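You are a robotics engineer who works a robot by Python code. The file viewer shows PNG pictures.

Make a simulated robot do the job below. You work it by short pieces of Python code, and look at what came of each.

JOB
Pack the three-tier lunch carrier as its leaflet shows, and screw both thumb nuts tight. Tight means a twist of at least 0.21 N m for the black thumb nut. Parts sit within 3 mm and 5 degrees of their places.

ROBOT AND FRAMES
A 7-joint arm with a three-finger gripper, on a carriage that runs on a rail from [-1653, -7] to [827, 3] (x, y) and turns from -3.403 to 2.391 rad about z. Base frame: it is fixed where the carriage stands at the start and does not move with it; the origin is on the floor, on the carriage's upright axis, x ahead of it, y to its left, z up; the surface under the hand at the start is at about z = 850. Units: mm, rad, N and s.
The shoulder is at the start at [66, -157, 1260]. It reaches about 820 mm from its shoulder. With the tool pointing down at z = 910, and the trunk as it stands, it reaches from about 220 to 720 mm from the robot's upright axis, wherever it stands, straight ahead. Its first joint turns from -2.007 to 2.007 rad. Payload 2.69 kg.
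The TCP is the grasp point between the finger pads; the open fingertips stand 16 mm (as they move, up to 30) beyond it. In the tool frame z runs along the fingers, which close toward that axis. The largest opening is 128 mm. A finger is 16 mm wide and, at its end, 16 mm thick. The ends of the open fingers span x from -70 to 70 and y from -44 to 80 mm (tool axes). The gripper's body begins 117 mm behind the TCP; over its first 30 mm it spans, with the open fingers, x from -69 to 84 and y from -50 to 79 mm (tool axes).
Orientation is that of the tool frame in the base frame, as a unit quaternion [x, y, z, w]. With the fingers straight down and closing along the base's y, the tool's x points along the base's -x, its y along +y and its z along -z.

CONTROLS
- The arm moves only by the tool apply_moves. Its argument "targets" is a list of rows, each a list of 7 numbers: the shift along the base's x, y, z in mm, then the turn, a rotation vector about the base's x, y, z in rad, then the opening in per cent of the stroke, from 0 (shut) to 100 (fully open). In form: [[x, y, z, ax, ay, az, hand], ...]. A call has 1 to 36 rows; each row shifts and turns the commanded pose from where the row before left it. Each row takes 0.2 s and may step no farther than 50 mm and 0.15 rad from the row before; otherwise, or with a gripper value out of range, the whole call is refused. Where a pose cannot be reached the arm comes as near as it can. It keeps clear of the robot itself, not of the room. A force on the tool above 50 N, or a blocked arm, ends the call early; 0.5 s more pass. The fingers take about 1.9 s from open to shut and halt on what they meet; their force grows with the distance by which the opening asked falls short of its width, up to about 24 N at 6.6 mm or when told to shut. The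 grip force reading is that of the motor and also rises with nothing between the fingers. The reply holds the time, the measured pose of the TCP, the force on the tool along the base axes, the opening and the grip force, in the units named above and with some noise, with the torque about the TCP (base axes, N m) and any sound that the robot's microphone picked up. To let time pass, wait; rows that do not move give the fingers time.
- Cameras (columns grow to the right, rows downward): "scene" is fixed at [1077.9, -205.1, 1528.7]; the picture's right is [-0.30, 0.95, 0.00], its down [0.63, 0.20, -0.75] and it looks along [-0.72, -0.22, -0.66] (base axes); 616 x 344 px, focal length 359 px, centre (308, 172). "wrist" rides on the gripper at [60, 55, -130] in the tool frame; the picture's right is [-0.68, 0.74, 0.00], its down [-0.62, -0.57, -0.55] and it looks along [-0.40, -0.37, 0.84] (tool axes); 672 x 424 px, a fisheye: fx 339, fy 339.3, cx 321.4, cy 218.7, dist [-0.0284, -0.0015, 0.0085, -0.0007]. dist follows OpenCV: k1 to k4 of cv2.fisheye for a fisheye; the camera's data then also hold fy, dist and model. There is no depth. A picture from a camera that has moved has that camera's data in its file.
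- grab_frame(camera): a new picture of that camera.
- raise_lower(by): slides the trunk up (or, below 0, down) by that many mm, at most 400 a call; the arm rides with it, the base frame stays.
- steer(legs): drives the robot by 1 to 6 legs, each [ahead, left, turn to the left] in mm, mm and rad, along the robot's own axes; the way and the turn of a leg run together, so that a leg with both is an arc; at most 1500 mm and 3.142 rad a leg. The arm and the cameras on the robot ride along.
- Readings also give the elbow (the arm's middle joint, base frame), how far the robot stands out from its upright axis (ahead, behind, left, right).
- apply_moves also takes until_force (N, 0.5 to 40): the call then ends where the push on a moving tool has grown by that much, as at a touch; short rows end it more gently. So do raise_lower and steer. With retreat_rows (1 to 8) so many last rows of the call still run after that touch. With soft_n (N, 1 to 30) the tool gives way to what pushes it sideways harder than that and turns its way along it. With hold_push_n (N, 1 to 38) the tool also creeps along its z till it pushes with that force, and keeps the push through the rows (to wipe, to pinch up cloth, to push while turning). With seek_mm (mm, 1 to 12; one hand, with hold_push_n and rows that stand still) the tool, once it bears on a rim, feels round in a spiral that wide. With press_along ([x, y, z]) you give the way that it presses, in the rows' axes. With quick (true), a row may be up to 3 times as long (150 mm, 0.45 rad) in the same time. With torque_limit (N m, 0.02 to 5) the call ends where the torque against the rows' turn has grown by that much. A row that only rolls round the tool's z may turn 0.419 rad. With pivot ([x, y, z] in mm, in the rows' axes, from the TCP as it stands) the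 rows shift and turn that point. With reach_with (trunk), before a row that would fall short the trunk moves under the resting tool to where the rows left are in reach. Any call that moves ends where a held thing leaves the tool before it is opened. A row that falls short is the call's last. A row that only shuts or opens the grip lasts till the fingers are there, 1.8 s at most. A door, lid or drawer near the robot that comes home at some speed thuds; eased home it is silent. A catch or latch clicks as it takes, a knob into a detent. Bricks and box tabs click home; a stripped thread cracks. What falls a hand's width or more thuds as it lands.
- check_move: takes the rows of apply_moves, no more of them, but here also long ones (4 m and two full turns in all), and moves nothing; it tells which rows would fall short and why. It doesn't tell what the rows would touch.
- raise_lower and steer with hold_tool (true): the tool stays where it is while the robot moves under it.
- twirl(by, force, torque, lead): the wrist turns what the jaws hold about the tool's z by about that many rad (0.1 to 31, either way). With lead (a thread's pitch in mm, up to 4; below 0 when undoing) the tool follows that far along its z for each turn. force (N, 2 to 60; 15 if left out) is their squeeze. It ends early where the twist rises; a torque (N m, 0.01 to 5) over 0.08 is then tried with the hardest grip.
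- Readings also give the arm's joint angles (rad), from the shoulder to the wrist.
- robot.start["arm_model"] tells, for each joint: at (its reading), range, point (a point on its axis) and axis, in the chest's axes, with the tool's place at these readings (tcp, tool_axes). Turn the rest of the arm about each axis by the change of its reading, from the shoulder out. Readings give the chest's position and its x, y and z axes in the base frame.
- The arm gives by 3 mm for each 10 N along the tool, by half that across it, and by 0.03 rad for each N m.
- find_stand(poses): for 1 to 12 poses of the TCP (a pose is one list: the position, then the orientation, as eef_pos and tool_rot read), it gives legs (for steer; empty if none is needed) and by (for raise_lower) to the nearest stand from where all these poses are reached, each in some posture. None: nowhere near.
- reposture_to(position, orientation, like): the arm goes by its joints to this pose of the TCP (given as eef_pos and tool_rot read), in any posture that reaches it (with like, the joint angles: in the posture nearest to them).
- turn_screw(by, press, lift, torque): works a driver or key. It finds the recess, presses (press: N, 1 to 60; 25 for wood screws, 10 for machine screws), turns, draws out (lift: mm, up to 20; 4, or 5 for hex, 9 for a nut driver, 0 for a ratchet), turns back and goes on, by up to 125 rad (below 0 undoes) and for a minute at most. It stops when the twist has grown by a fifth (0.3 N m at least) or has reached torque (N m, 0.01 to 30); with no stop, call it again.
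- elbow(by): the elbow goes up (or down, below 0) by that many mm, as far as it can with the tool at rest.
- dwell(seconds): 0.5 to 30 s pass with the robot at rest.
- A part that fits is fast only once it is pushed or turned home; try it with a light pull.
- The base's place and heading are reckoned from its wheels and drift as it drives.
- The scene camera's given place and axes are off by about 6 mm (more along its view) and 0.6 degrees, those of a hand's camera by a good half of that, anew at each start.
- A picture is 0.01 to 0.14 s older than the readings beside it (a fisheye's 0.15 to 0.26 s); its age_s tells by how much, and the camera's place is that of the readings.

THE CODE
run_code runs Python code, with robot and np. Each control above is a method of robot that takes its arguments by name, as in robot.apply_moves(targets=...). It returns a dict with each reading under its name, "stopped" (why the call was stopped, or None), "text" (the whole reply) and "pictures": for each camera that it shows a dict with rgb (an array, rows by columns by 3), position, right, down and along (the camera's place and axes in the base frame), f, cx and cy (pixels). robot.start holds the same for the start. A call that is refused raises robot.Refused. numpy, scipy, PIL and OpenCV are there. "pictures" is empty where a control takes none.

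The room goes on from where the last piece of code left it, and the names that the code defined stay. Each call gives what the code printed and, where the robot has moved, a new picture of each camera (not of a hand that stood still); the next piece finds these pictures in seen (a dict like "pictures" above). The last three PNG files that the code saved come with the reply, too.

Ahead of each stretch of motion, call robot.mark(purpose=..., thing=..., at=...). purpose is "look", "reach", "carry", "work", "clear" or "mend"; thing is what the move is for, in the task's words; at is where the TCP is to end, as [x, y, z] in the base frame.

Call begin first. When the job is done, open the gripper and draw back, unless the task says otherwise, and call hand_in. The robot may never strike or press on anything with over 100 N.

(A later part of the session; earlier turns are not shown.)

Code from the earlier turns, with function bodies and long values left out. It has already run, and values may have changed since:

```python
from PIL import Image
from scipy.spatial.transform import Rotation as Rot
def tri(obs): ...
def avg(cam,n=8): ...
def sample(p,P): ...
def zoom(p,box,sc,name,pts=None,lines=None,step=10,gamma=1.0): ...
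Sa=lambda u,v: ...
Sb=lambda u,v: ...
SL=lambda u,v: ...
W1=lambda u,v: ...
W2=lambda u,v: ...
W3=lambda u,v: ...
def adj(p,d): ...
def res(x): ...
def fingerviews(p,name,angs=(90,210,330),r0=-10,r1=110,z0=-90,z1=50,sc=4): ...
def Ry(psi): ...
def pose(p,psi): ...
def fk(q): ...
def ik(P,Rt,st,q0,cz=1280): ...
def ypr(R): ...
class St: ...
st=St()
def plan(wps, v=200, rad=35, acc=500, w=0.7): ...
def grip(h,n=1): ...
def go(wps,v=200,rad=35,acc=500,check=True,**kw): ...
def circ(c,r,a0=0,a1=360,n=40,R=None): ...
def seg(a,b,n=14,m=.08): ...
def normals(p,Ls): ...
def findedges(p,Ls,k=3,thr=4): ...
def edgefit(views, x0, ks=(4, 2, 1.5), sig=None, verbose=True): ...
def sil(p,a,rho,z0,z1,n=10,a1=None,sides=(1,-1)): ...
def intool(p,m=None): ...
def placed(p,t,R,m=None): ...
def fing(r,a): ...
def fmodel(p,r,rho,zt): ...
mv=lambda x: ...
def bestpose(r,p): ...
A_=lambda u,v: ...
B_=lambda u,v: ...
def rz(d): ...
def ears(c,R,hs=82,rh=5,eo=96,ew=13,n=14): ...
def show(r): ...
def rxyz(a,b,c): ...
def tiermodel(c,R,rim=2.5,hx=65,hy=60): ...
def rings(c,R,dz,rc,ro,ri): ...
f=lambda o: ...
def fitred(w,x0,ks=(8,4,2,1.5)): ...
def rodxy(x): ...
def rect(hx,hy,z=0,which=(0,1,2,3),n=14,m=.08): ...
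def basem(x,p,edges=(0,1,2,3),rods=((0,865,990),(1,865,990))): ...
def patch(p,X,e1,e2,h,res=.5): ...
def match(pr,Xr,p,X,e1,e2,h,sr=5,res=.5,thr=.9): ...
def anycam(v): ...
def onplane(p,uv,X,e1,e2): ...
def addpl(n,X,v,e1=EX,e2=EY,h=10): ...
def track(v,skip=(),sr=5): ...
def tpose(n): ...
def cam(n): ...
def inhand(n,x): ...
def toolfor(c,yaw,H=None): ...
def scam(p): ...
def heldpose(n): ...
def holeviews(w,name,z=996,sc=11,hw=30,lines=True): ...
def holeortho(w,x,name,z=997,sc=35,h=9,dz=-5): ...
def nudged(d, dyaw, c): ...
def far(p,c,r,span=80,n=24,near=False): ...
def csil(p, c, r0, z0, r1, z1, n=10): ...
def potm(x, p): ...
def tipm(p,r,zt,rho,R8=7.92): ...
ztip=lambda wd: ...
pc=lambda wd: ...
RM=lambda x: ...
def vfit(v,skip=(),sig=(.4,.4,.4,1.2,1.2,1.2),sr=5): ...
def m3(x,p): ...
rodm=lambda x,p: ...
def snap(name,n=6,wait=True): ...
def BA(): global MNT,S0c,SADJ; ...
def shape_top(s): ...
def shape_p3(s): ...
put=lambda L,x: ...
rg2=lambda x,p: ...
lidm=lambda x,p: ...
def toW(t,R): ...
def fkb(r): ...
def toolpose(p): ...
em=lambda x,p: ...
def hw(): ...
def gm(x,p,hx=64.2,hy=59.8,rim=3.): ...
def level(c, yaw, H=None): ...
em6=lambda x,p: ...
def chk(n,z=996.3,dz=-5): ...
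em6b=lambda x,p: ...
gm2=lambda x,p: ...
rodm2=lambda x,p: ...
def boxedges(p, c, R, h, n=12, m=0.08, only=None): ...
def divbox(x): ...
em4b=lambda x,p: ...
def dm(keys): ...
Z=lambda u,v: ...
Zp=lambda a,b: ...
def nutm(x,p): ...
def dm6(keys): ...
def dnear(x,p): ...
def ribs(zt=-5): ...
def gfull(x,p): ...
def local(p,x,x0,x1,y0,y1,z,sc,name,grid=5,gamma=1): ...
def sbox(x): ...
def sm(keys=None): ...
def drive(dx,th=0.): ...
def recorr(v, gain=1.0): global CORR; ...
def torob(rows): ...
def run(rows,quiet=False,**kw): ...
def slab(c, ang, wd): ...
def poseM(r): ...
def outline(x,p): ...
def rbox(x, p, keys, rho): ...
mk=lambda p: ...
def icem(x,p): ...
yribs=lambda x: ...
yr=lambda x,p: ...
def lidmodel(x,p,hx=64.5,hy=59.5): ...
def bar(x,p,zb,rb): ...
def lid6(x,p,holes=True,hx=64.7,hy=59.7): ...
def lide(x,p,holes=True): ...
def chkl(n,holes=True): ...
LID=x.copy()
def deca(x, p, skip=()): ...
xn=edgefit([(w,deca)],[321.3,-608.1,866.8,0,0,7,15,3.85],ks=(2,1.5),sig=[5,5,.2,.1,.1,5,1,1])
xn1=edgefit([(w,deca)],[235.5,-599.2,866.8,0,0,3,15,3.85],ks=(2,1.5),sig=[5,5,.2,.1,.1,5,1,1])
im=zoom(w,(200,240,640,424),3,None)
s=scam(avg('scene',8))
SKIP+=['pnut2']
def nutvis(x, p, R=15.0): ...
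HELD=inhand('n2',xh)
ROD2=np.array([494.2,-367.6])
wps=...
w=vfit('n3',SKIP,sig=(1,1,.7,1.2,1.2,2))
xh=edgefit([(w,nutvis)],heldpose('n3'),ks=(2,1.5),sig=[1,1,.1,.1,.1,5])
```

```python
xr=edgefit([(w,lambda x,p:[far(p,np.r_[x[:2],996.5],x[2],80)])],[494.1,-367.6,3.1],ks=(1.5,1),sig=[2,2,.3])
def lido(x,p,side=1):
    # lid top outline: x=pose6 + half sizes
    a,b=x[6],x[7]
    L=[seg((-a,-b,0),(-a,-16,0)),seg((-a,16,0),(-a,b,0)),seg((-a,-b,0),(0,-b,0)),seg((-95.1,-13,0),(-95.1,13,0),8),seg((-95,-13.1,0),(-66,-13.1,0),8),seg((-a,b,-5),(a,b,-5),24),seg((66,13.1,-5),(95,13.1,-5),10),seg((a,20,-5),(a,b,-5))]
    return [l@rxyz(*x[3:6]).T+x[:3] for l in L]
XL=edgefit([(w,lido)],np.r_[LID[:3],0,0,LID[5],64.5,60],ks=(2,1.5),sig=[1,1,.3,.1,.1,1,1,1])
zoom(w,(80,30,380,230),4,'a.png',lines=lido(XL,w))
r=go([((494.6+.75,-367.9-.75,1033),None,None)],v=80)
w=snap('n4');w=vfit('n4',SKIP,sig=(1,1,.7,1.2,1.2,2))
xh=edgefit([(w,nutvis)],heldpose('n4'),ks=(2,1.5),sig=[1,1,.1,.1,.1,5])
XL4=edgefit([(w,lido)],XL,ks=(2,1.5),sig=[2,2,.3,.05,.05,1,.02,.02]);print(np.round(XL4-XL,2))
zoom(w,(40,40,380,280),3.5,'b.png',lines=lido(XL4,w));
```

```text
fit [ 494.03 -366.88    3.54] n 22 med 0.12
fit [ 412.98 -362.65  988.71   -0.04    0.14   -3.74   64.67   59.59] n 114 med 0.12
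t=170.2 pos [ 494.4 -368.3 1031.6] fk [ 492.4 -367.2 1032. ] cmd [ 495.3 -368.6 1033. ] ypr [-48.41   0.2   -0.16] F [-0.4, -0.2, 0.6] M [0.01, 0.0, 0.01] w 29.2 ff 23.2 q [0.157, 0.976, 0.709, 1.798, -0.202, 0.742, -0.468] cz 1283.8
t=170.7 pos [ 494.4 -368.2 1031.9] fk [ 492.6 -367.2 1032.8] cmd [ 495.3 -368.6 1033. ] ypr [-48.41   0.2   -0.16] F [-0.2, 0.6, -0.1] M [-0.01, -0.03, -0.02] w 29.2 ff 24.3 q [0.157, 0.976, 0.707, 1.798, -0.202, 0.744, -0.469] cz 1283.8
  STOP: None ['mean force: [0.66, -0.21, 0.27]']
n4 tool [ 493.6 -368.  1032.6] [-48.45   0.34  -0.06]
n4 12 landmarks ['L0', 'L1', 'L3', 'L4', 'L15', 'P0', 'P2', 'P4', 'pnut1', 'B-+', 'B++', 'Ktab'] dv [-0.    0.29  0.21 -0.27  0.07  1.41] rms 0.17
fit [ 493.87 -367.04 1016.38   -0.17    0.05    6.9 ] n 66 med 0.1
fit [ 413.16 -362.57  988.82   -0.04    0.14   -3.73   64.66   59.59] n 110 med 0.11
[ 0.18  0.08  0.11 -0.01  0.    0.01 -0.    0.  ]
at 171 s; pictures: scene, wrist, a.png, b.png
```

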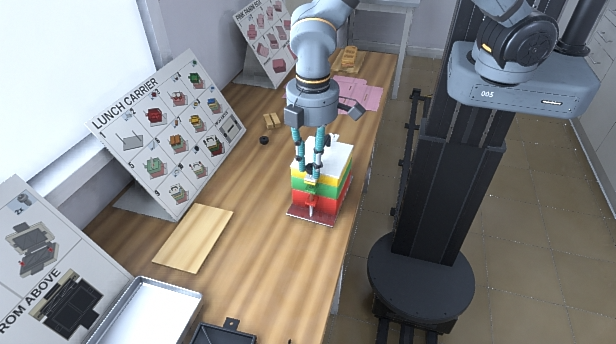

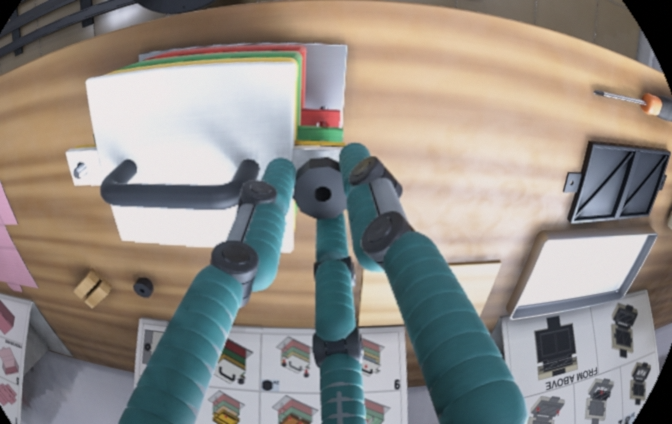

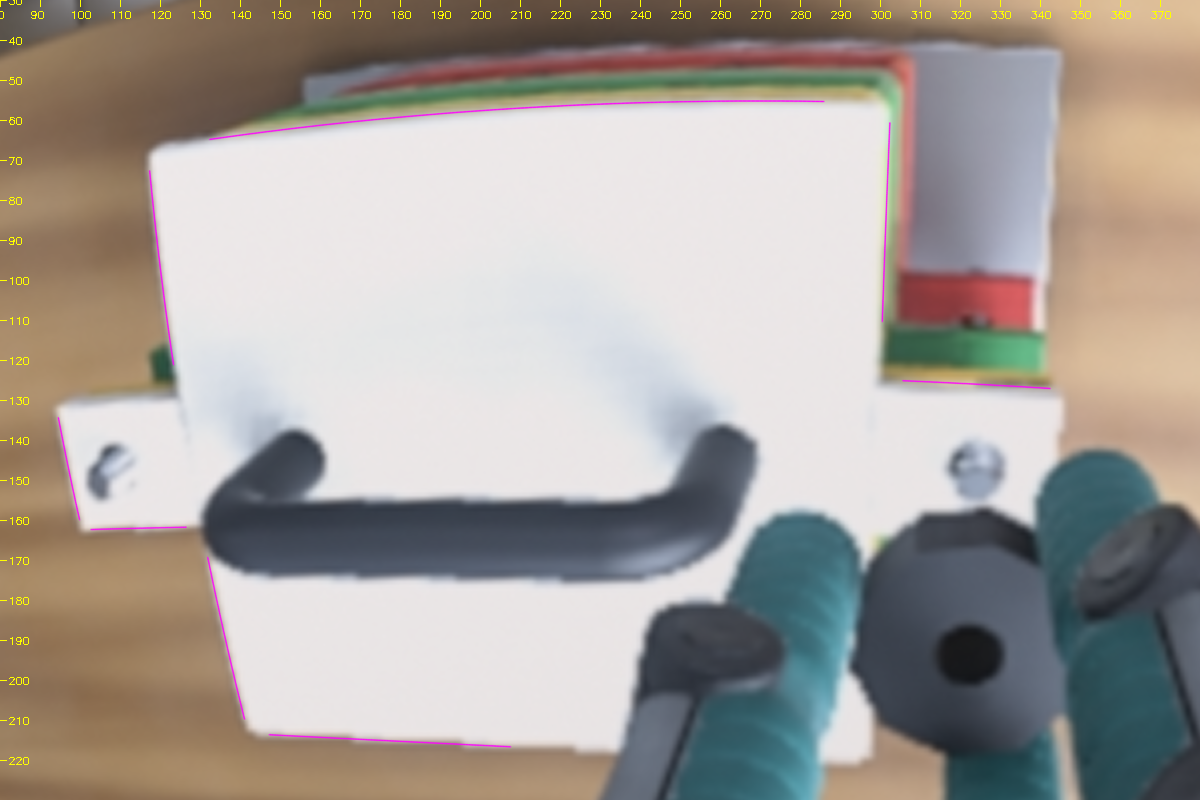

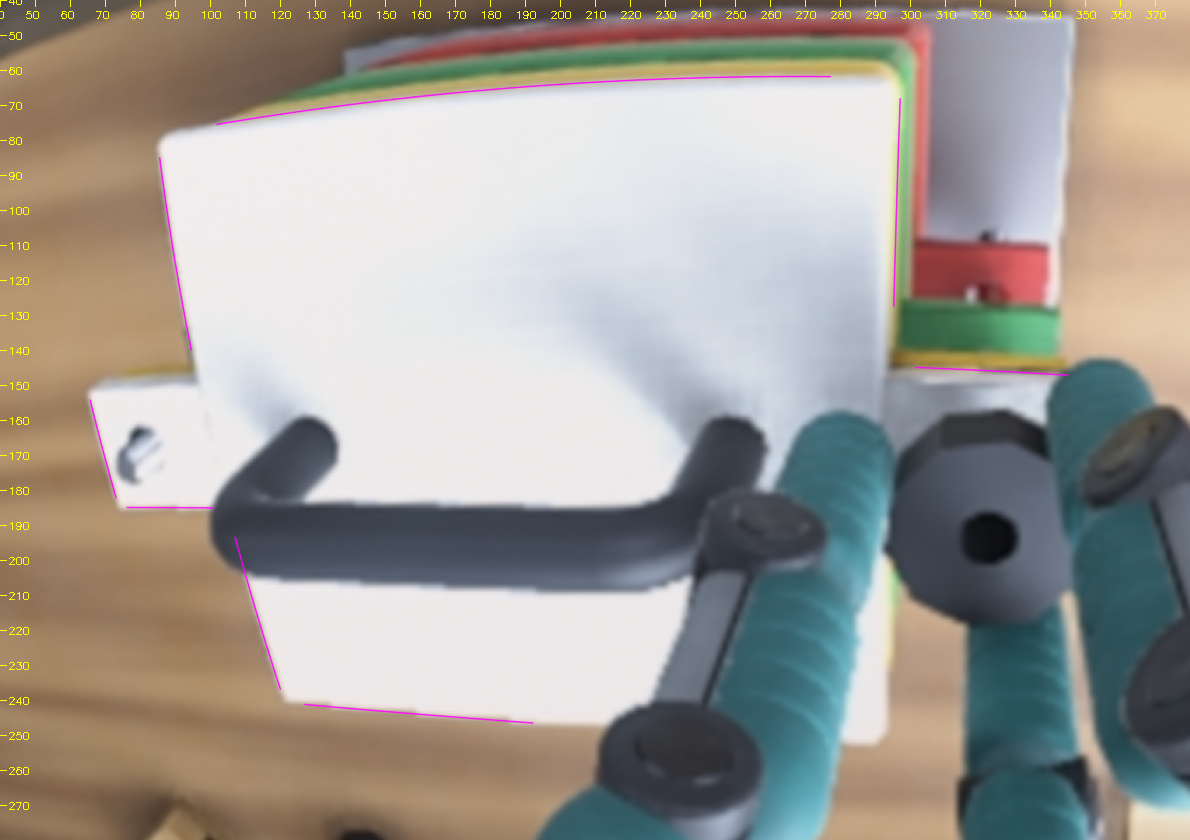

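```python
rows=[[.35,-.4,-1.2,0,0,0,0.]]+[[0,0,-1.2,0,0,0,0.]]*8
r=run(rows,until_force=3)
def chkn(n,XL,f=lido):
    w=snap(n);w=vfit(n,SKIP,sig=(1,1,.7,1.2,1.2,2))
    xh=edgefit([(w,nutvis)],heldpose(n),ks=(2,1.5),sig=[1,1,.1,.1,.1,5])
    X=edgefit([(w,f)],XL,ks=(2,1.5),sig=[2,2,.3,.05,.05,1,.02,.02]);print('lid shift',np.round(X-XL,2),'held',np.round(heldpose(n),2))
    return w,xh
w,xh=chkn('n5',XL)
zoom(w,(270,130,380,240),8,'a.png',gamma=.6);print(r['text'])
```

```text
t=172.3 pos [ 495.3 -367.9 1027.8] fk [ 493.1 -367.7 1027.8] cmd [ 495.7 -369.  1027.8] ypr [-48.41   0.15  -0.06] F [-0.1, 0.3, 0.6] M [0.02, -0.05, 0.03] w 29.2 ff 23.4 q [0.157, 0.976, 0.721, 1.796, -0.197, 0.73, -0.468] cz 1283.8
  STOP: stopped in row 5: the force on the tool changed by as much as was asked; the commanded pose now lies on the row's line, as far along as the tool got ["stopped in row 5: the force on the tool changed by as much as was asked; the commanded pose now lies on the row's line, as far along as the tool got"]
t=172.8 pos [ 495.3 -367.9 1027.8] fk [ 493.1 -367.7 1027.8] cmd [ 495.7 -369.  1027.8] ypr [-48.41   0.15  -0.06] F [0.5, 0.0, -0.3] M [0.02, -0.01, -0.01] w 29.2 ff 23.7 q [0.157, 0.976, 0.721, 1.796, -0.197, 0.73, -0.469] cz 1283.8
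  STOP: None ['mean force: [0.28, 0.38, 0.04]']
n5 tool [ 494.5 -368.2 1027.8] [-48.43   0.27   0.03]
n5 11 landmarks ['L0', 'L1', 'L3', 'L4', 'L15', 'P0', 'P2', 'P4', 'pnut1', 'B-+', 'Ktab'] dv [-0.24 -0.22  0.5  -0.25  0.28  1.72] rms 0.11
fit [ 494.38 -367.78 1011.8    -0.07   -0.04    6.14] n 67 med 0.11
fit [ 413.41 -362.79  988.93   -0.02    0.16   -3.76   64.67   59.58] n 110 med 0.12
lid shift [ 0.43 -0.14  0.22  0.02  0.02 -0.02  0.   -0.  ] held [ 494.42 -367.74 1011.75   -0.01   -0.03    6.45]
time_s: 172.3
eef_pos: [494.8, -367.4, 1027.8]
tool_rot: [0.409, 0.912, -0.001, -0.001]
contact_force: [-0.1, 0.3, 0.6]
moment: [0.02, -0.05, 0.03]
gripper_width: 29.2
finger_force: 23.4
joint angles: [0.157, 0.976, 0.721, 1.796, -0.197, 0.73, -0.468]
elbow: [425.0, -218.3, 1477.8]
joints allow a turn about the tool's z of: [3.665, -2.793]
trunk travel left (down, up): [-901.0, 89.0]
robot x, y, heading: [118.5, -0.7, 0.005]
stands out: [920.0, 1980.0, 233.0, 440.0]
chest position: [116.3, 0.4, 1283.8]
chest axes: [[1.0, 0.0035, 0.0], [-0.0035, 1.0, 0.0], [0.0, 0.0, 1.0]]
stopped in row 5: the force on the tool changed by as much as was asked; the commanded pose now lies on the row's line, as far along as the tool got
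at 173 s; pictures: scene, wrist, a.png
```

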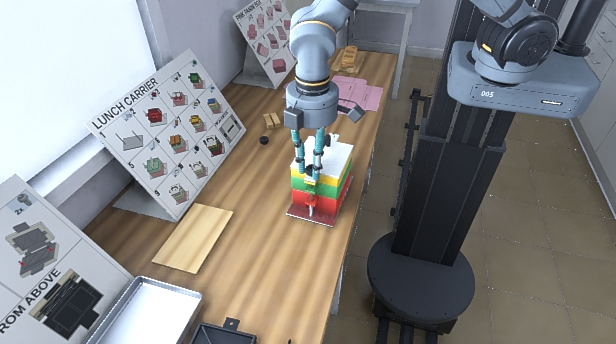

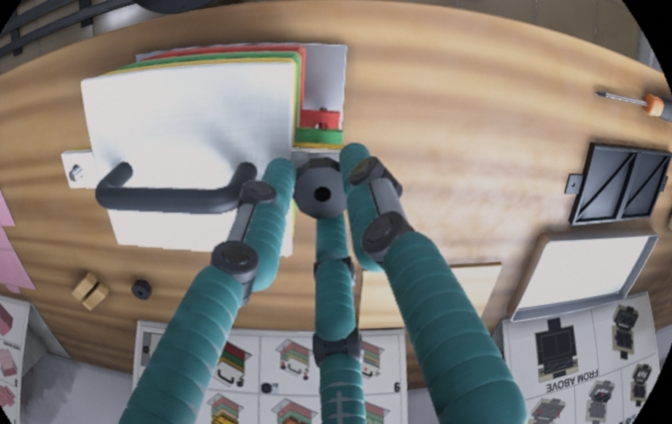

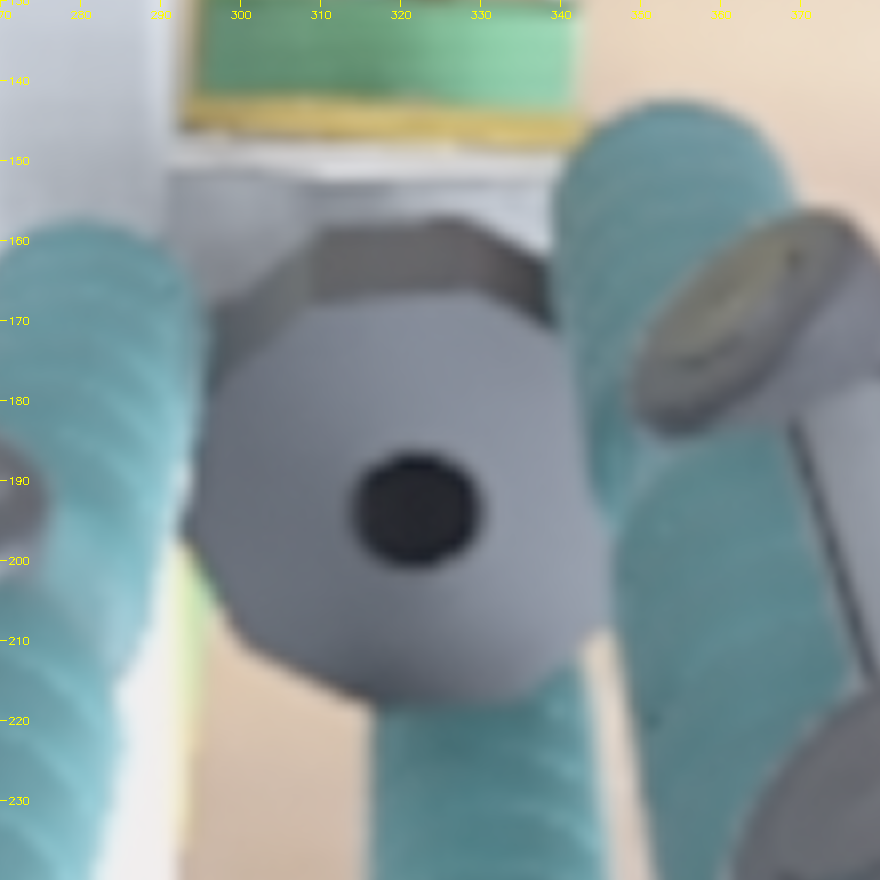

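```python
robot.mark(purpose='work',thing='black thumb nut',at=[494.5,-368,1021.5])
r=run([[0,0,0,0,0,0,0.]]*3,hold_push_n=3)
r=robot.twirl(by=12.56,force=15,torque=0.3,lead=1.25)
print(r['text']);st.r=r
w=snap('n6');w=vfit('n6',SKIP,sig=(1,1,.7,1.2,1.2,2))
zoom(w,(260,120,390,250),7,'a.png',gamma=.6);
```

```text
t=173.6 pos [ 495.3 -367.9 1027.8] fk [ 493.2 -368.3 1028.3] cmd [ 495.7 -369.  1027.8] ypr [-48.41   0.15  -0.06] F [-0.1, 1.1, 5.6] M [0.08, -0.03, 0.0] w 29.2 ff 23.7 q [0.157, 0.976, 0.721, 1.794, -0.197, 0.73, -0.468] cz 1283.8
  STOP: None ['mean force: [0.11, 0.02, 1.88]']
time_s: 198.7
eef_pos: [494.7, -368.8, 1026.9]
tool_rot: [0.912, -0.409, -0.001, -0.004]
contact_force: [-0.2, 0.4, -0.2]
mean force: [-0.07, 0.01, -0.79]
moment: [0.05, 0.03, -0.03]
gripper_width: 43.0
finger_force: 0.0
joint angles: [-0.037, 1.211, 0.796, 1.63, -0.211, 0.841, 2.588]
elbow: [423.6, -204.5, 1461.6]
trunk travel left (down, up): [-901.0, 89.0]
robot x, y, heading: [118.5, -0.7, 0.005]
stands out: [920.0, 1980.0, 233.0, 476.0]
chest position: [116.3, 0.3, 1283.8]
chest axes: [[1.0, 0.0035, -0.0001], [-0.0035, 1.0, 0.0001], [0.0001, -0.0001, 1.0]]
fingers rolled: 12.566
strokes: 5
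t=199.2 pos [ 495.  -369.1 1026.7] fk [ 493.2 -368.6 1026.7] cmd [ 495.7 -369.  1027.8] ypr [131.64  -0.13   0.57] F [0.1, -0.3, 0.3] M [-0.01, 0.0, 0.04] w 43.0 ff 0.0 q [-0.035, 1.211, 0.796, 1.63, -0.211, 0.841, 2.587] cz 1283.8
  STOP: None ['mean force: [-0.25, -0.49, -0.11]']
n6 tool [ 494.7 -368.8 1026.3] [131.58  -0.16   0.56]
no landmarks
at 199 s; pictures: scene, wrist, a.png
```

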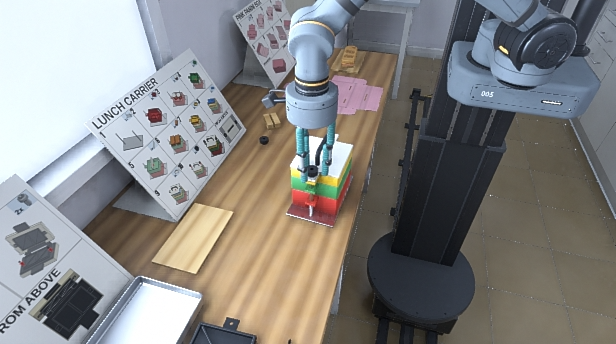

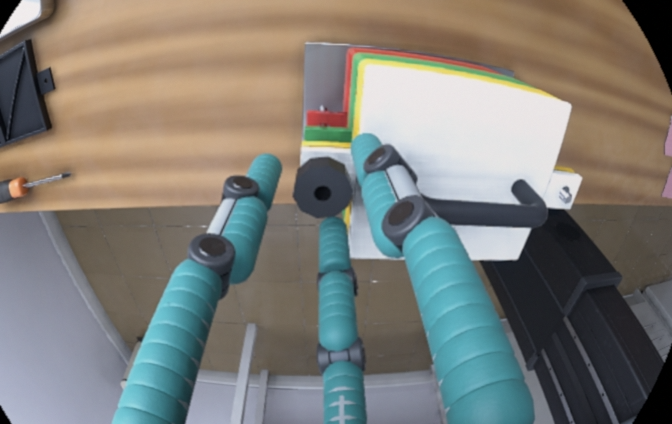

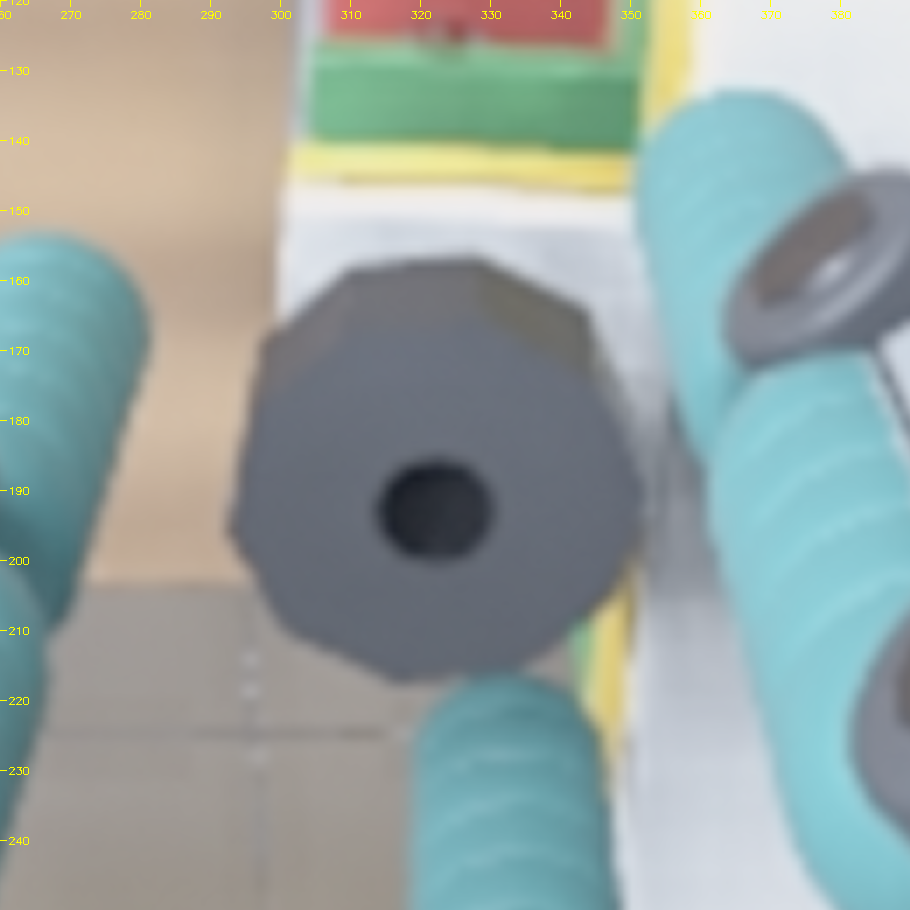

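```python
XLb=XL.copy();XLb[5]+=180;XLb[3:5]*=-1
def lido2(x,p):
    # seen from over the -x ear (in the frame x), camera on the +y side
    a,b=x[6],x[7]
    L=[seg((a,-b,0),(a,-30,0)),seg((a,16,0),(a,b,0)),seg((a,-b,0),(5,-b,0)),seg((95.1,-13,0),(95.1,13,0),8),seg((95,-13.1,0),(70,-13.1,0),8),seg((-a,b,-5),(a,b,-5),24),seg((-68,13.1,-5),(-95,13.1,-5),10),seg((-a,26,-5),(-a,b,-5))]
    return [l@rxyz(*x[3:6]).T+x[:3] for l in L]
X6=edgefit([(w,lido2)],XLb,ks=(3,2,1.5),sig=[2,2,2,.3,.3,1,.02,.02])
def nutfree(x,p):
    x8=np.r_[x[:6],15.,3.98];L=deca(x8,p);c=np.asarray(p['position'])-x[:3];ac=np.degrees(np.arctan2(c[1],c[0]));out=[L[-1]]
    for l in L[:-1]:
        d=l.mean(0)-x[:3];a=(np.degrees(np.arctan2(d[1],d[0]))-ac+180)%360-180
        out.append(l if abs(a)>80 else l-rxyz(*x[3:6])@[0,0,x[6]])
    return out
xa=edgefit([(cam('n1'),nutfree)],[321.34,-608.14,866.8,0,0,7.2,11.5],ks=(2,1.5),sig=[2,2,5,.05,.05,5,2])
xa=edgefit([(w,nutfree)],[494.5,-369,1009.5,0,0,6,xa[6]],ks=(3,2,1.5),sig=[3,3,5,.05,.05,5,.05])
print(inhand('n6',xa)[0],HELD[0])
zoom(w,(270,30,620,280),3.5,'a.png',lines=lido2(X6,w)+nutfree(xa,w),gamma=.8)
s2=scam(avg('scene',8))
A=zoom(s,(280,125,360,230),7,None);B=zoom(s2,(280,125,360,230),7,None);Image.fromarray(np.hstack([A,B,np.clip(128+2*(B.astype(int)-A),0,255).astype(np.uint8)])).save('b.png')
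```

```text
fit [ 412.24 -362.2   988.04   -0.15   -0.31  176.56   64.66   59.59] n 71 med 0.1
fit [ 321.3  -608.4   866.32    0.      0.      7.41   12.11] n 87 med 0.09
fit [ 494.53 -368.53 1007.91    0.01    0.      5.87   12.1 ] n 91 med 0.11
[-0.18430425  0.15345429 18.40939127] [ 0.31806655  0.65718062 16.53748322]
at 199 s; pictures: a.png, b.png
```

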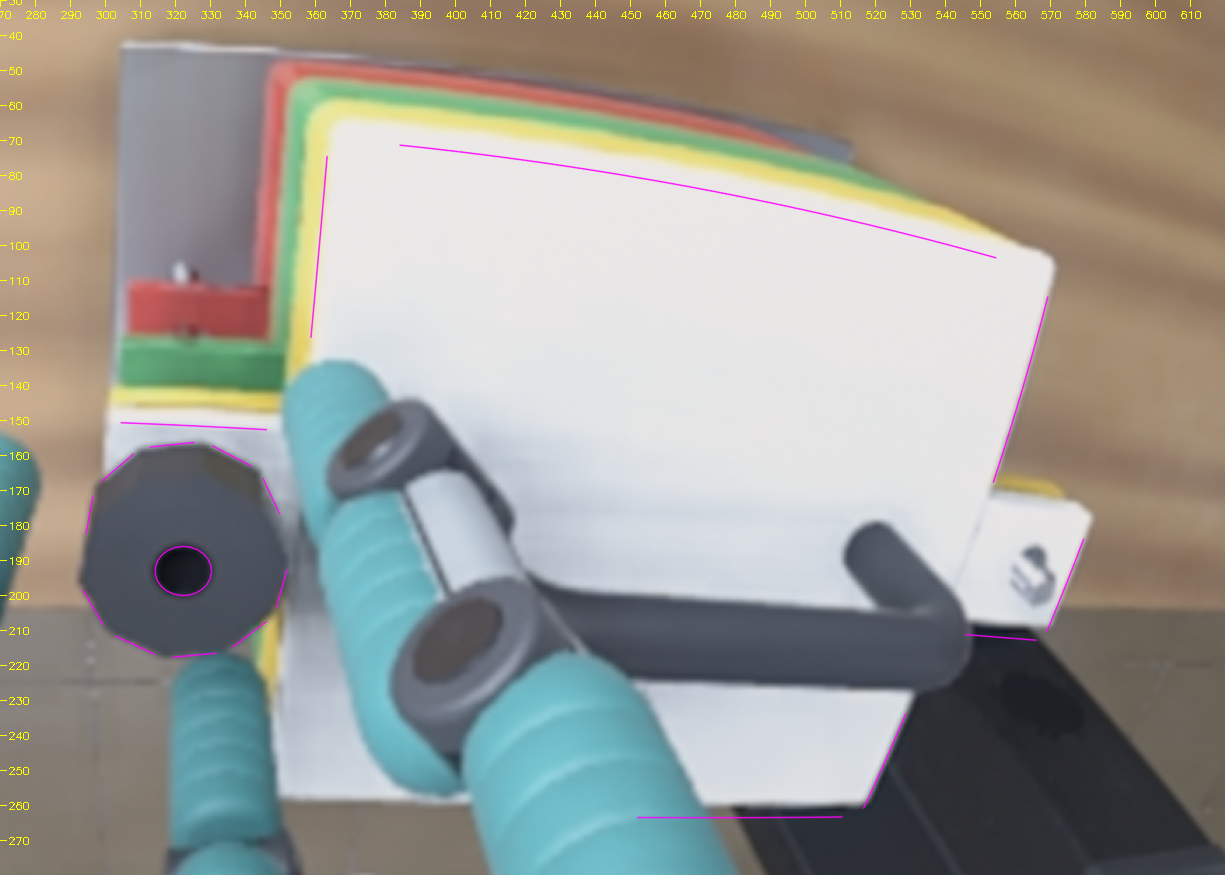

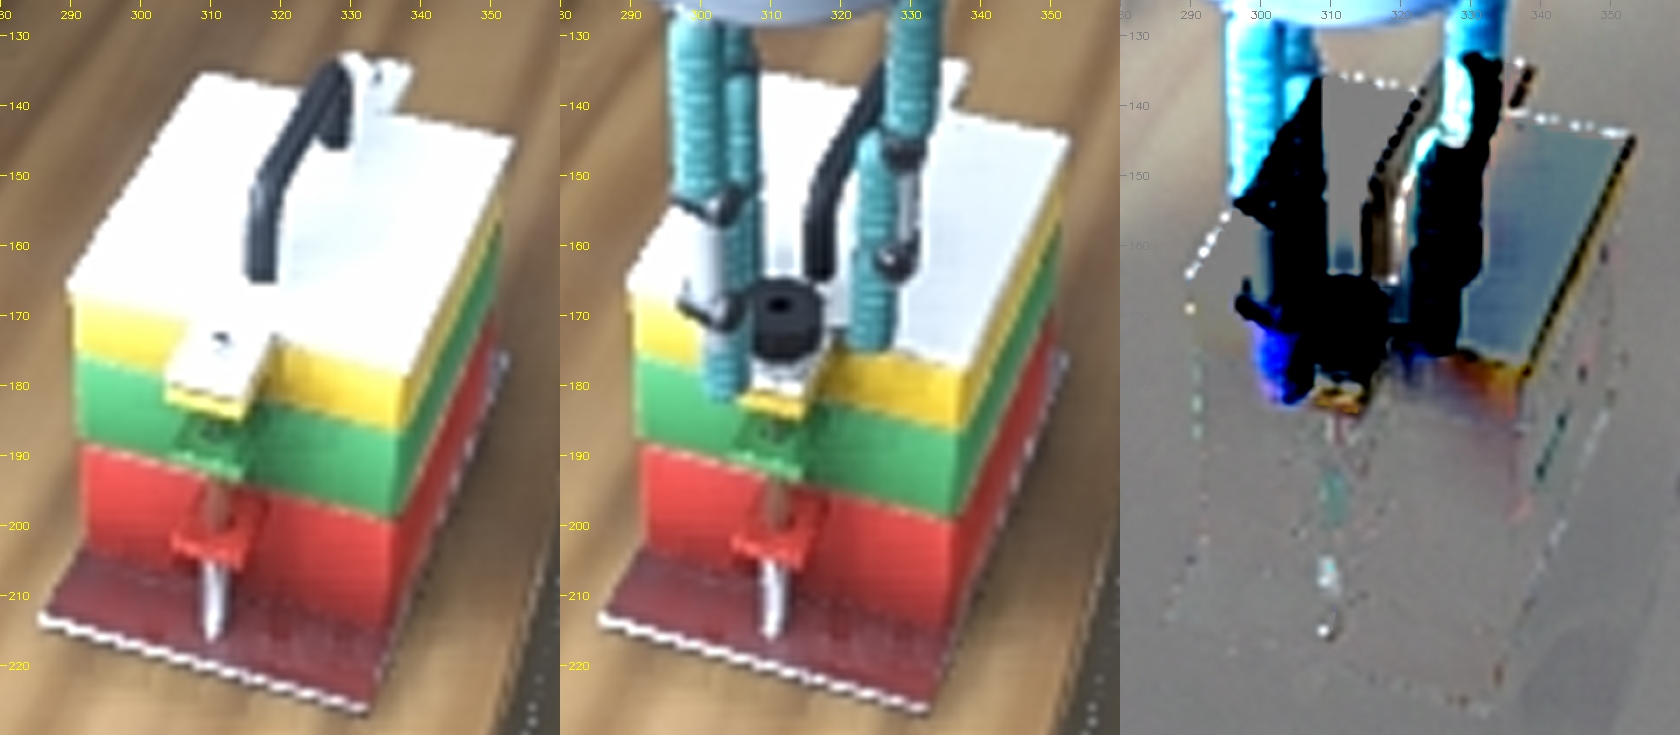

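```python
X0=XLb.copy();X0[:2]+=[-.8,-2.3]
X6=edgefit([(w,lido2)],X0,ks=(3,2,1.5),sig=[2,2,2,.3,.3,1,.02,.02]);print('nut top over lid',xa[2]-(X6[:3]+rxyz(*X6[3:6])@[-82,0,0])[2])
st.p=np.array([495.7,-369.,1026.3]);st.R=Ry(-228.4);st.h=pc(43)
PROF=np.r_[.5,np.ones(11),.5]*np.radians(24)*.9995
def back(prof=PROF,wd=35): return run([[0,0,0,0,0,a,pc(wd)] for a in prof])
def fwd(prof=PROF,wd=25.3,lim=.1,pitch=1.25):
    grip(pc(wd))
    return run([[0,0,-a/2/np.pi*pitch,0,0,-a,pc(wd)] for a in prof],torque_limit=lim)
print(robot.check_move(targets=[[0,0,0,0,0,float(a),pc(35)] for a in PROF])['text'])
r=back()
if not r['stopped']: r=fwd()
print(r['text'])
```

```text
fit [ 412.36 -365.74  989.08    0.03    0.04  176.68   64.4    59.59] n 111 med 0.11
nut top over lid 18.780686432432958
every row is in reach
t=202.3 pos [ 493.9 -367.4 1026.3] fk [ 492.8 -367.  1026.1] cmd [ 495.7 -369.  1026.3] ypr [59.39 -0.44  0.38] F [1.0, -0.6, 0.0] M [0.05, 0.0, 0.0] w 35.3 ff 0.0 q [0.532, 0.49, 0.634, 2.011, -0.129, 0.578, -2.22] cz 1283.8
t=202.8 pos [ 494.1 -368.8 1026.2] fk [ 493.1 -367.5 1026. ] cmd [ 495.7 -369.  1026.3] ypr [59.39 -0.5   0.28] F [0.5, -0.9, -0.4] M [-0.05, -0.01, 0.01] w 29.4 ff 8.6 q [0.531, 0.49, 0.634, 2.011, -0.131, 0.576, -2.218] cz 1283.8
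  STOP: None ['mean force: [-0.2, -0.69, -0.25]']
t=205.8 pos [ 494.9 -368.1 1025.2] fk [ 493.5 -368.6 1025.7] cmd [ 495.7 -369.  1025.3] ypr [131.48  -0.19   0.42] F [-0.1, -0.1, -0.2] M [0.0, 0.01, 0.0] w 29.4 ff 10.7 q [-0.012, 1.183, 0.787, 1.656, -0.206, 0.817, 2.602] cz 1283.8
time_s: 205.8
eef_pos: [494.4, -367.6, 1025.2]
tool_rot: [0.912, -0.41, 0.0, -0.004]
contact_force: [-0.1, -0.1, -0.2]
moment: [0.0, 0.01, 0.0]
gripper_width: 29.4
finger_force: 10.7
joint angles: [-0.012, 1.183, 0.787, 1.656, -0.206, 0.817, 2.602]
elbow: [424.9, -209.0, 1463.7]
joints allow a turn about the tool's z of: [0.349, -5.934]
trunk travel left (down, up): [-901.0, 89.0]
robot x, y, heading: [118.5, -0.7, 0.005]
stands out: [920.0, 1980.0, 233.0, 475.0]
chest position: [116.2, 0.3, 1283.8]
chest axes: [[1.0, 0.0035, 0.0], [-0.0035, 1.0, 0.0001], [0.0, -0.0001, 1.0]]
at 206 s; pictures: scene, wrist
```

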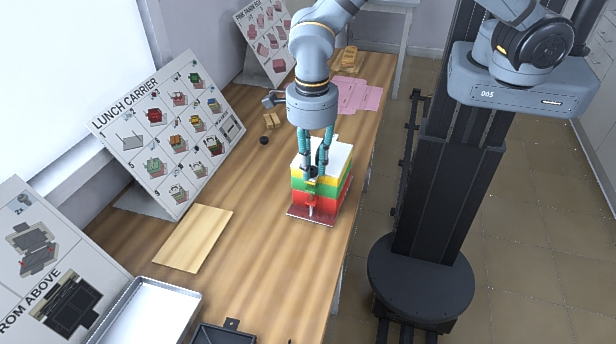

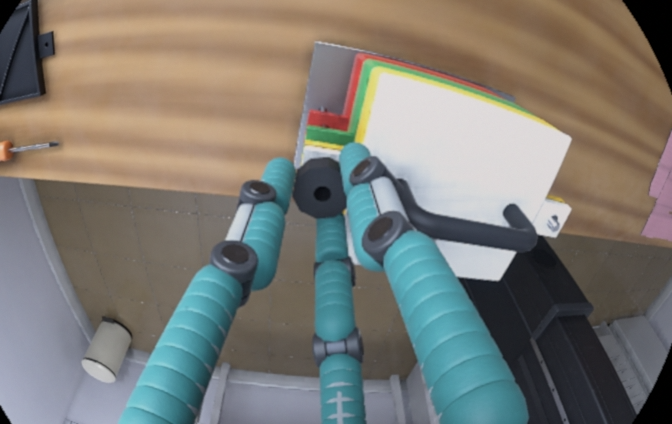

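```python
def runT(rows,**kw):
    R0=st.R.copy();r=run(rows,**kw)
    if r['stopped']: st.R=Ry(float(ypr(poseM(r)[1])[0]))
    return r
def fwd(prof=PROF,wd=25.3,lim=.1,pitch=1.25):
    grip(pc(wd))
    return runT([[0,0,-a/2/np.pi*pitch,0,0,-a,pc(wd)] for a in prof],torque_limit=lim)
for k in range(2):
    grip(pc(35))
    r=back()
    if r['stopped']: break
    r=fwd()
    if r['stopped']: break
print(r['text'])
w=snap('n7');w=vfit('n7',SKIP,sig=(1,1,.7,1.2,1.2,2))
zoom(w,(260,120,390,250),7,'a.png',gamma=.6);
```

```text
t=206.3 pos [ 495.  -368.  1025.2] fk [ 493.9 -368.4 1025.7] cmd [ 495.7 -369.  1025.3] ypr [131.38  -0.19   0.42] F [0.4, -0.6, -0.1] M [0.02, 0.01, 0.01] w 34.5 ff 0.0 q [-0.012, 1.183, 0.787, 1.656, -0.204, 0.817, 2.602] cz 1283.8
  STOP: None ['mean force: [-0.11, -0.2, 0.04]']
t=209.3 pos [ 494.6 -368.1 1025.3] fk [ 493.5 -368.1 1025.4] cmd [ 495.7 -369.  1025.3] ypr [59.49 -0.51  0.03] F [0.0, -0.2, 0.4] M [0.02, -0.03, 0.0] w 34.5 ff 0.1 q [0.567, 0.438, 0.63, 2.026, -0.129, 0.557, -2.196] cz 1283.8
t=210.3 pos [ 494.8 -368.2 1025.3] fk [ 493.1 -368.5 1025.4] cmd [ 495.7 -369.  1025.3] ypr [59.23 -0.51  0.03] F [0.1, 0.1, -0.5] M [0.02, 0.01, -0.03] w 29.0 ff 10.6 q [0.567, 0.44, 0.63, 2.026, -0.129, 0.557, -2.192] cz 1283.8
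  STOP: None ['mean force: [0.08, 0.09, -0.18]']
t=213.3 pos [ 495.7 -369.  1025. ] fk [ 492.6 -368.3 1024. ] cmd [ 495.7 -369.  1024.3] ypr [131.48  -0.08   0.46] F [0.1, 0.5, -0.5] M [0.0, 0.04, 0.04] w 29.0 ff 10.7 q [-0.024, 1.199, 0.796, 1.644, -0.208, 0.824, 2.597] cz 1283.6
t=213.8 pos [ 495.7 -369.  1025. ] fk [ 492.5 -368.4 1024. ] cmd [ 495.7 -369.  1024.3] ypr [131.38  -0.08   0.46] F [0.0, 0.5, 0.0] M [-0.02, 0.0, 0.01] w 34.2 ff 0.0 q [-0.024, 1.199, 0.796, 1.644, -0.208, 0.824, 2.599] cz 1283.6
  STOP: None ['mean force: [0.0, -0.14, -0.19]']
t=216.8 pos [ 493.2 -367.9 1023.4] fk [ 492.4 -367.5 1024.3] cmd [ 495.7 -369.  1024.3] ypr [59.8  -0.31 -0.08] F [-1.4, 0.4, -0.4] M [-0.01, -0.05, 0.02] w 34.2 ff 0.1 q [0.546, 0.468, 0.634, 2.023, -0.134, 0.557, -2.204] cz 1283.6
t=217.6 pos [ 494.6 -367.4 1024.6] fk [ 493.2 -368.1 1024.5] cmd [ 495.7 -369.  1024.3] ypr [59.23 -0.31 -0.09] F [-0.9, -0.9, -0.3] M [0.01, 0.01, -0.03] w 29.2 ff 11.7 q [0.545, 0.469, 0.635, 2.019, -0.134, 0.56, -2.197] cz 1283.6
  STOP: None ['mean force: [0.62, 0.14, 0.01]']
t=221.4 pos [ 495.  -368.5 1023.1] fk [ 493.3 -367.5 1023.6] cmd [ 495.7 -369.  1023.3] ypr [131.48  -0.29   0.37] F [-0.1, -0.3, -0.1] M [-0.01, 0.03, 0.02] w 29.2 ff 10.2 q [-0.005, 1.175, 0.787, 1.667, -0.201, 0.805, 2.604] cz 1283.6
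time_s: 221.4
eef_pos: [494.5, -368.0, 1023.1]
tool_rot: [0.912, -0.41, 0.001, -0.004]
contact_force: [-0.1, -0.3, -0.1]
moment: [-0.01, 0.03, 0.02]
gripper_width: 29.2
finger_force: 10.2
joint angles: [-0.005, 1.175, 0.787, 1.667, -0.201, 0.805, 2.604]
elbow: [425.3, -206.5, 1463.3]
joints allow a turn about the tool's z of: [0.349, -5.934]
trunk travel left (down, up): [-901.0, 89.0]
robot x, y, heading: [118.5, -0.7, 0.005]
stands out: [920.0, 1980.0, 233.0, 475.0]
chest position: [116.2, 0.4, 1283.6]
chest axes: [[1.0, 0.0035, 0.0], [-0.0035, 1.0, 0.0], [0.0, 0.0, 1.0]]
t=221.9 pos [ 495.  -368.5 1023.1] fk [ 492.7 -368.2 1023.6] cmd [ 495.7 -369.  1023.3] ypr [131.48  -0.29   0.37] F [0.6, 0.6, -0.1] M [-0.01, 0.02, -0.03] w 29.2 ff 10.9 q [-0.003, 1.175, 0.787, 1.667, -0.201, 0.805, 2.604] cz 1283.6
  STOP: None ['mean force: [-0.49, -0.26, 0.27]']
n7 tool [ 494.1 -368.2 1023.2] [131.43  -0.21   0.35]
no landmarks
at 222 s; pictures: scene, wrist, a.png
```

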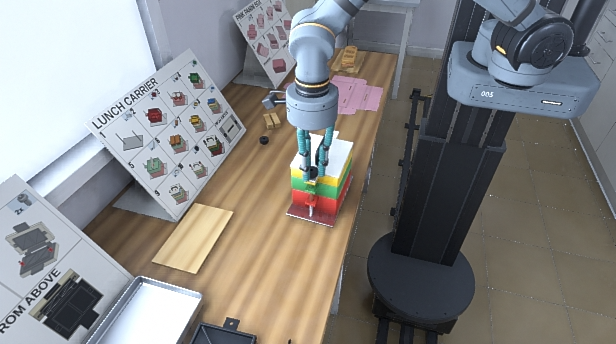

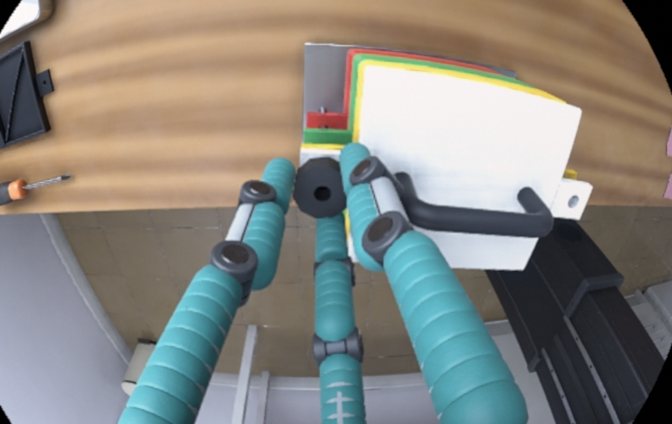

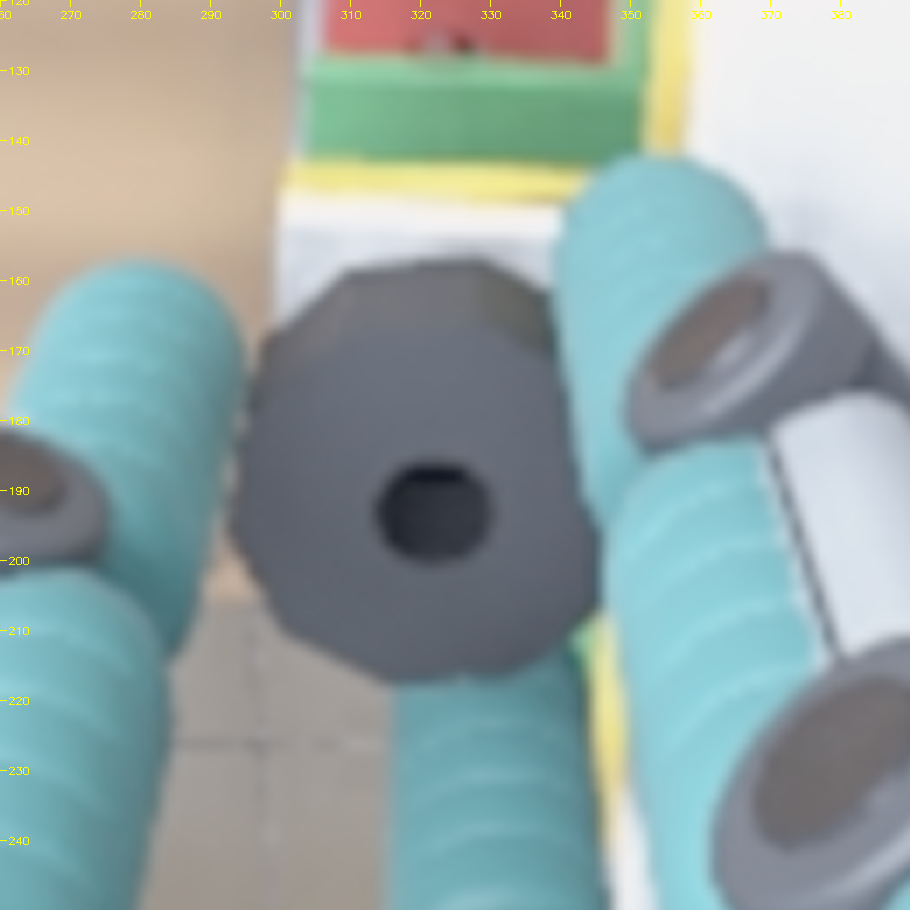

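```python
def lidtilt(X,th):
    R0=rxyz(*X[3:6]);piv=X[:3]+R0@[-64,0,-5];R=R0@rxyz(0,-th,0);c=piv-R@[-64,0,-5]
    return np.r_[c,Rot.from_matrix(R).as_euler('xyz',degrees=True),X[6:]]
for th in (1,2,3,4):
    X7=edgefit([(w,lido2)],lidtilt(X6,th),ks=(3,2,1.5),sig=[2,2,2,1,1,1,.02,.02])
X7=edgefit([(w,lido2)],lidtilt(X6,3),ks=(3,2,1.5),sig=[2,2,2,1,1,1,.02,.02])
print('ears',[np.round(X7[:3]+rxyz(*X7[3:6])@[a,0,0],2) for a in(-82,82)])
xh=edgefit([(w,nutvis)],[494.1,-368,1004.9,0,0,6],ks=(2,1.5),sig=[1,1,3,.1,.1,5])
zoom(w,(270,30,620,290),3.5,'a.png',lines=lido2(X7,w),gamma=.8)
s3=scam(avg('scene',8))
A=zoom(s2,(280,120,360,230),7,None);B=zoom(s3,(280,120,360,230),7,None);Image.fromarray(np.hstack([A,B])).save('b.png')
zoom(w,(535,160,605,230),12,'c.png');
```

```text
fit [ 412.6  -364.8   989.44    2.23   -0.76  176.32   64.4    59.59] n 59 med 0.11
fit [ 412.47 -365.07  992.92    0.26   -3.97  176.79   64.41   59.59] n 112 med 0.13
fit [ 412.45 -365.07  992.86    0.12   -3.97  176.8    64.41   59.59] n 113 med 0.11
fit [ 412.45 -365.07  992.81    0.13   -4.02  176.81   64.41   59.59] n 113 med 0.11
fit [ 412.45 -365.07  992.86    0.12   -3.97  176.8    64.41   59.59] n 113 med 0.11
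ears [array([ 494.12, -369.63,  987.18]), array([ 330.77, -360.51,  998.54])]
Traceback (most recent call last):
  File "code98", line 8, in <module>
    xh=edgefit([(w,nutvis)],[494.1,-368,1004.9,0,0,6],ks=(2,1.5),sig=[1,1,3,.1,.1,5])
  File "code12", line 31, in edgefit
    o=least_squares(res,x,loss='cauchy',f_scale=.5,diff_step=None);x=o.x
  File "code12", line 28, in res
    e=[(((proj(pic(p,y),np.concatenate(f(y,pic(p,y))))-Q)*N).sum(1))[ok] for (p,f),(Q,N,ok) in zip(views,E)]
          ~~~~~~~~~~~~~~~~~~~~~~~~~~~~~~~~~~~~~~~~~~~~^~
ValueError: operands could not be broadcast together with shapes (62,2) (61,2)
at 222 s; pictures: none, as the robot has not moved
```

```python
zoom(w,(270,30,620,290),3.5,'a.png',lines=lido2(X7,w),gamma=.8)
s3=scam(avg('scene',8))
A=zoom(s2,(280,120,360,230),7,None);B=zoom(s3,(280,120,360,230),7,None);Image.fromarray(np.hstack([A,B])).save('b.png')
A=zoom(cam('n6'),(535,160,605,230),10,None);B=zoom(w,(535,160,605,230),10,None);Image.fromarray(np.hstack([A,B])).save('c.png')
```

```text
at 222 s; pictures: a.png, b.png, c.png
```

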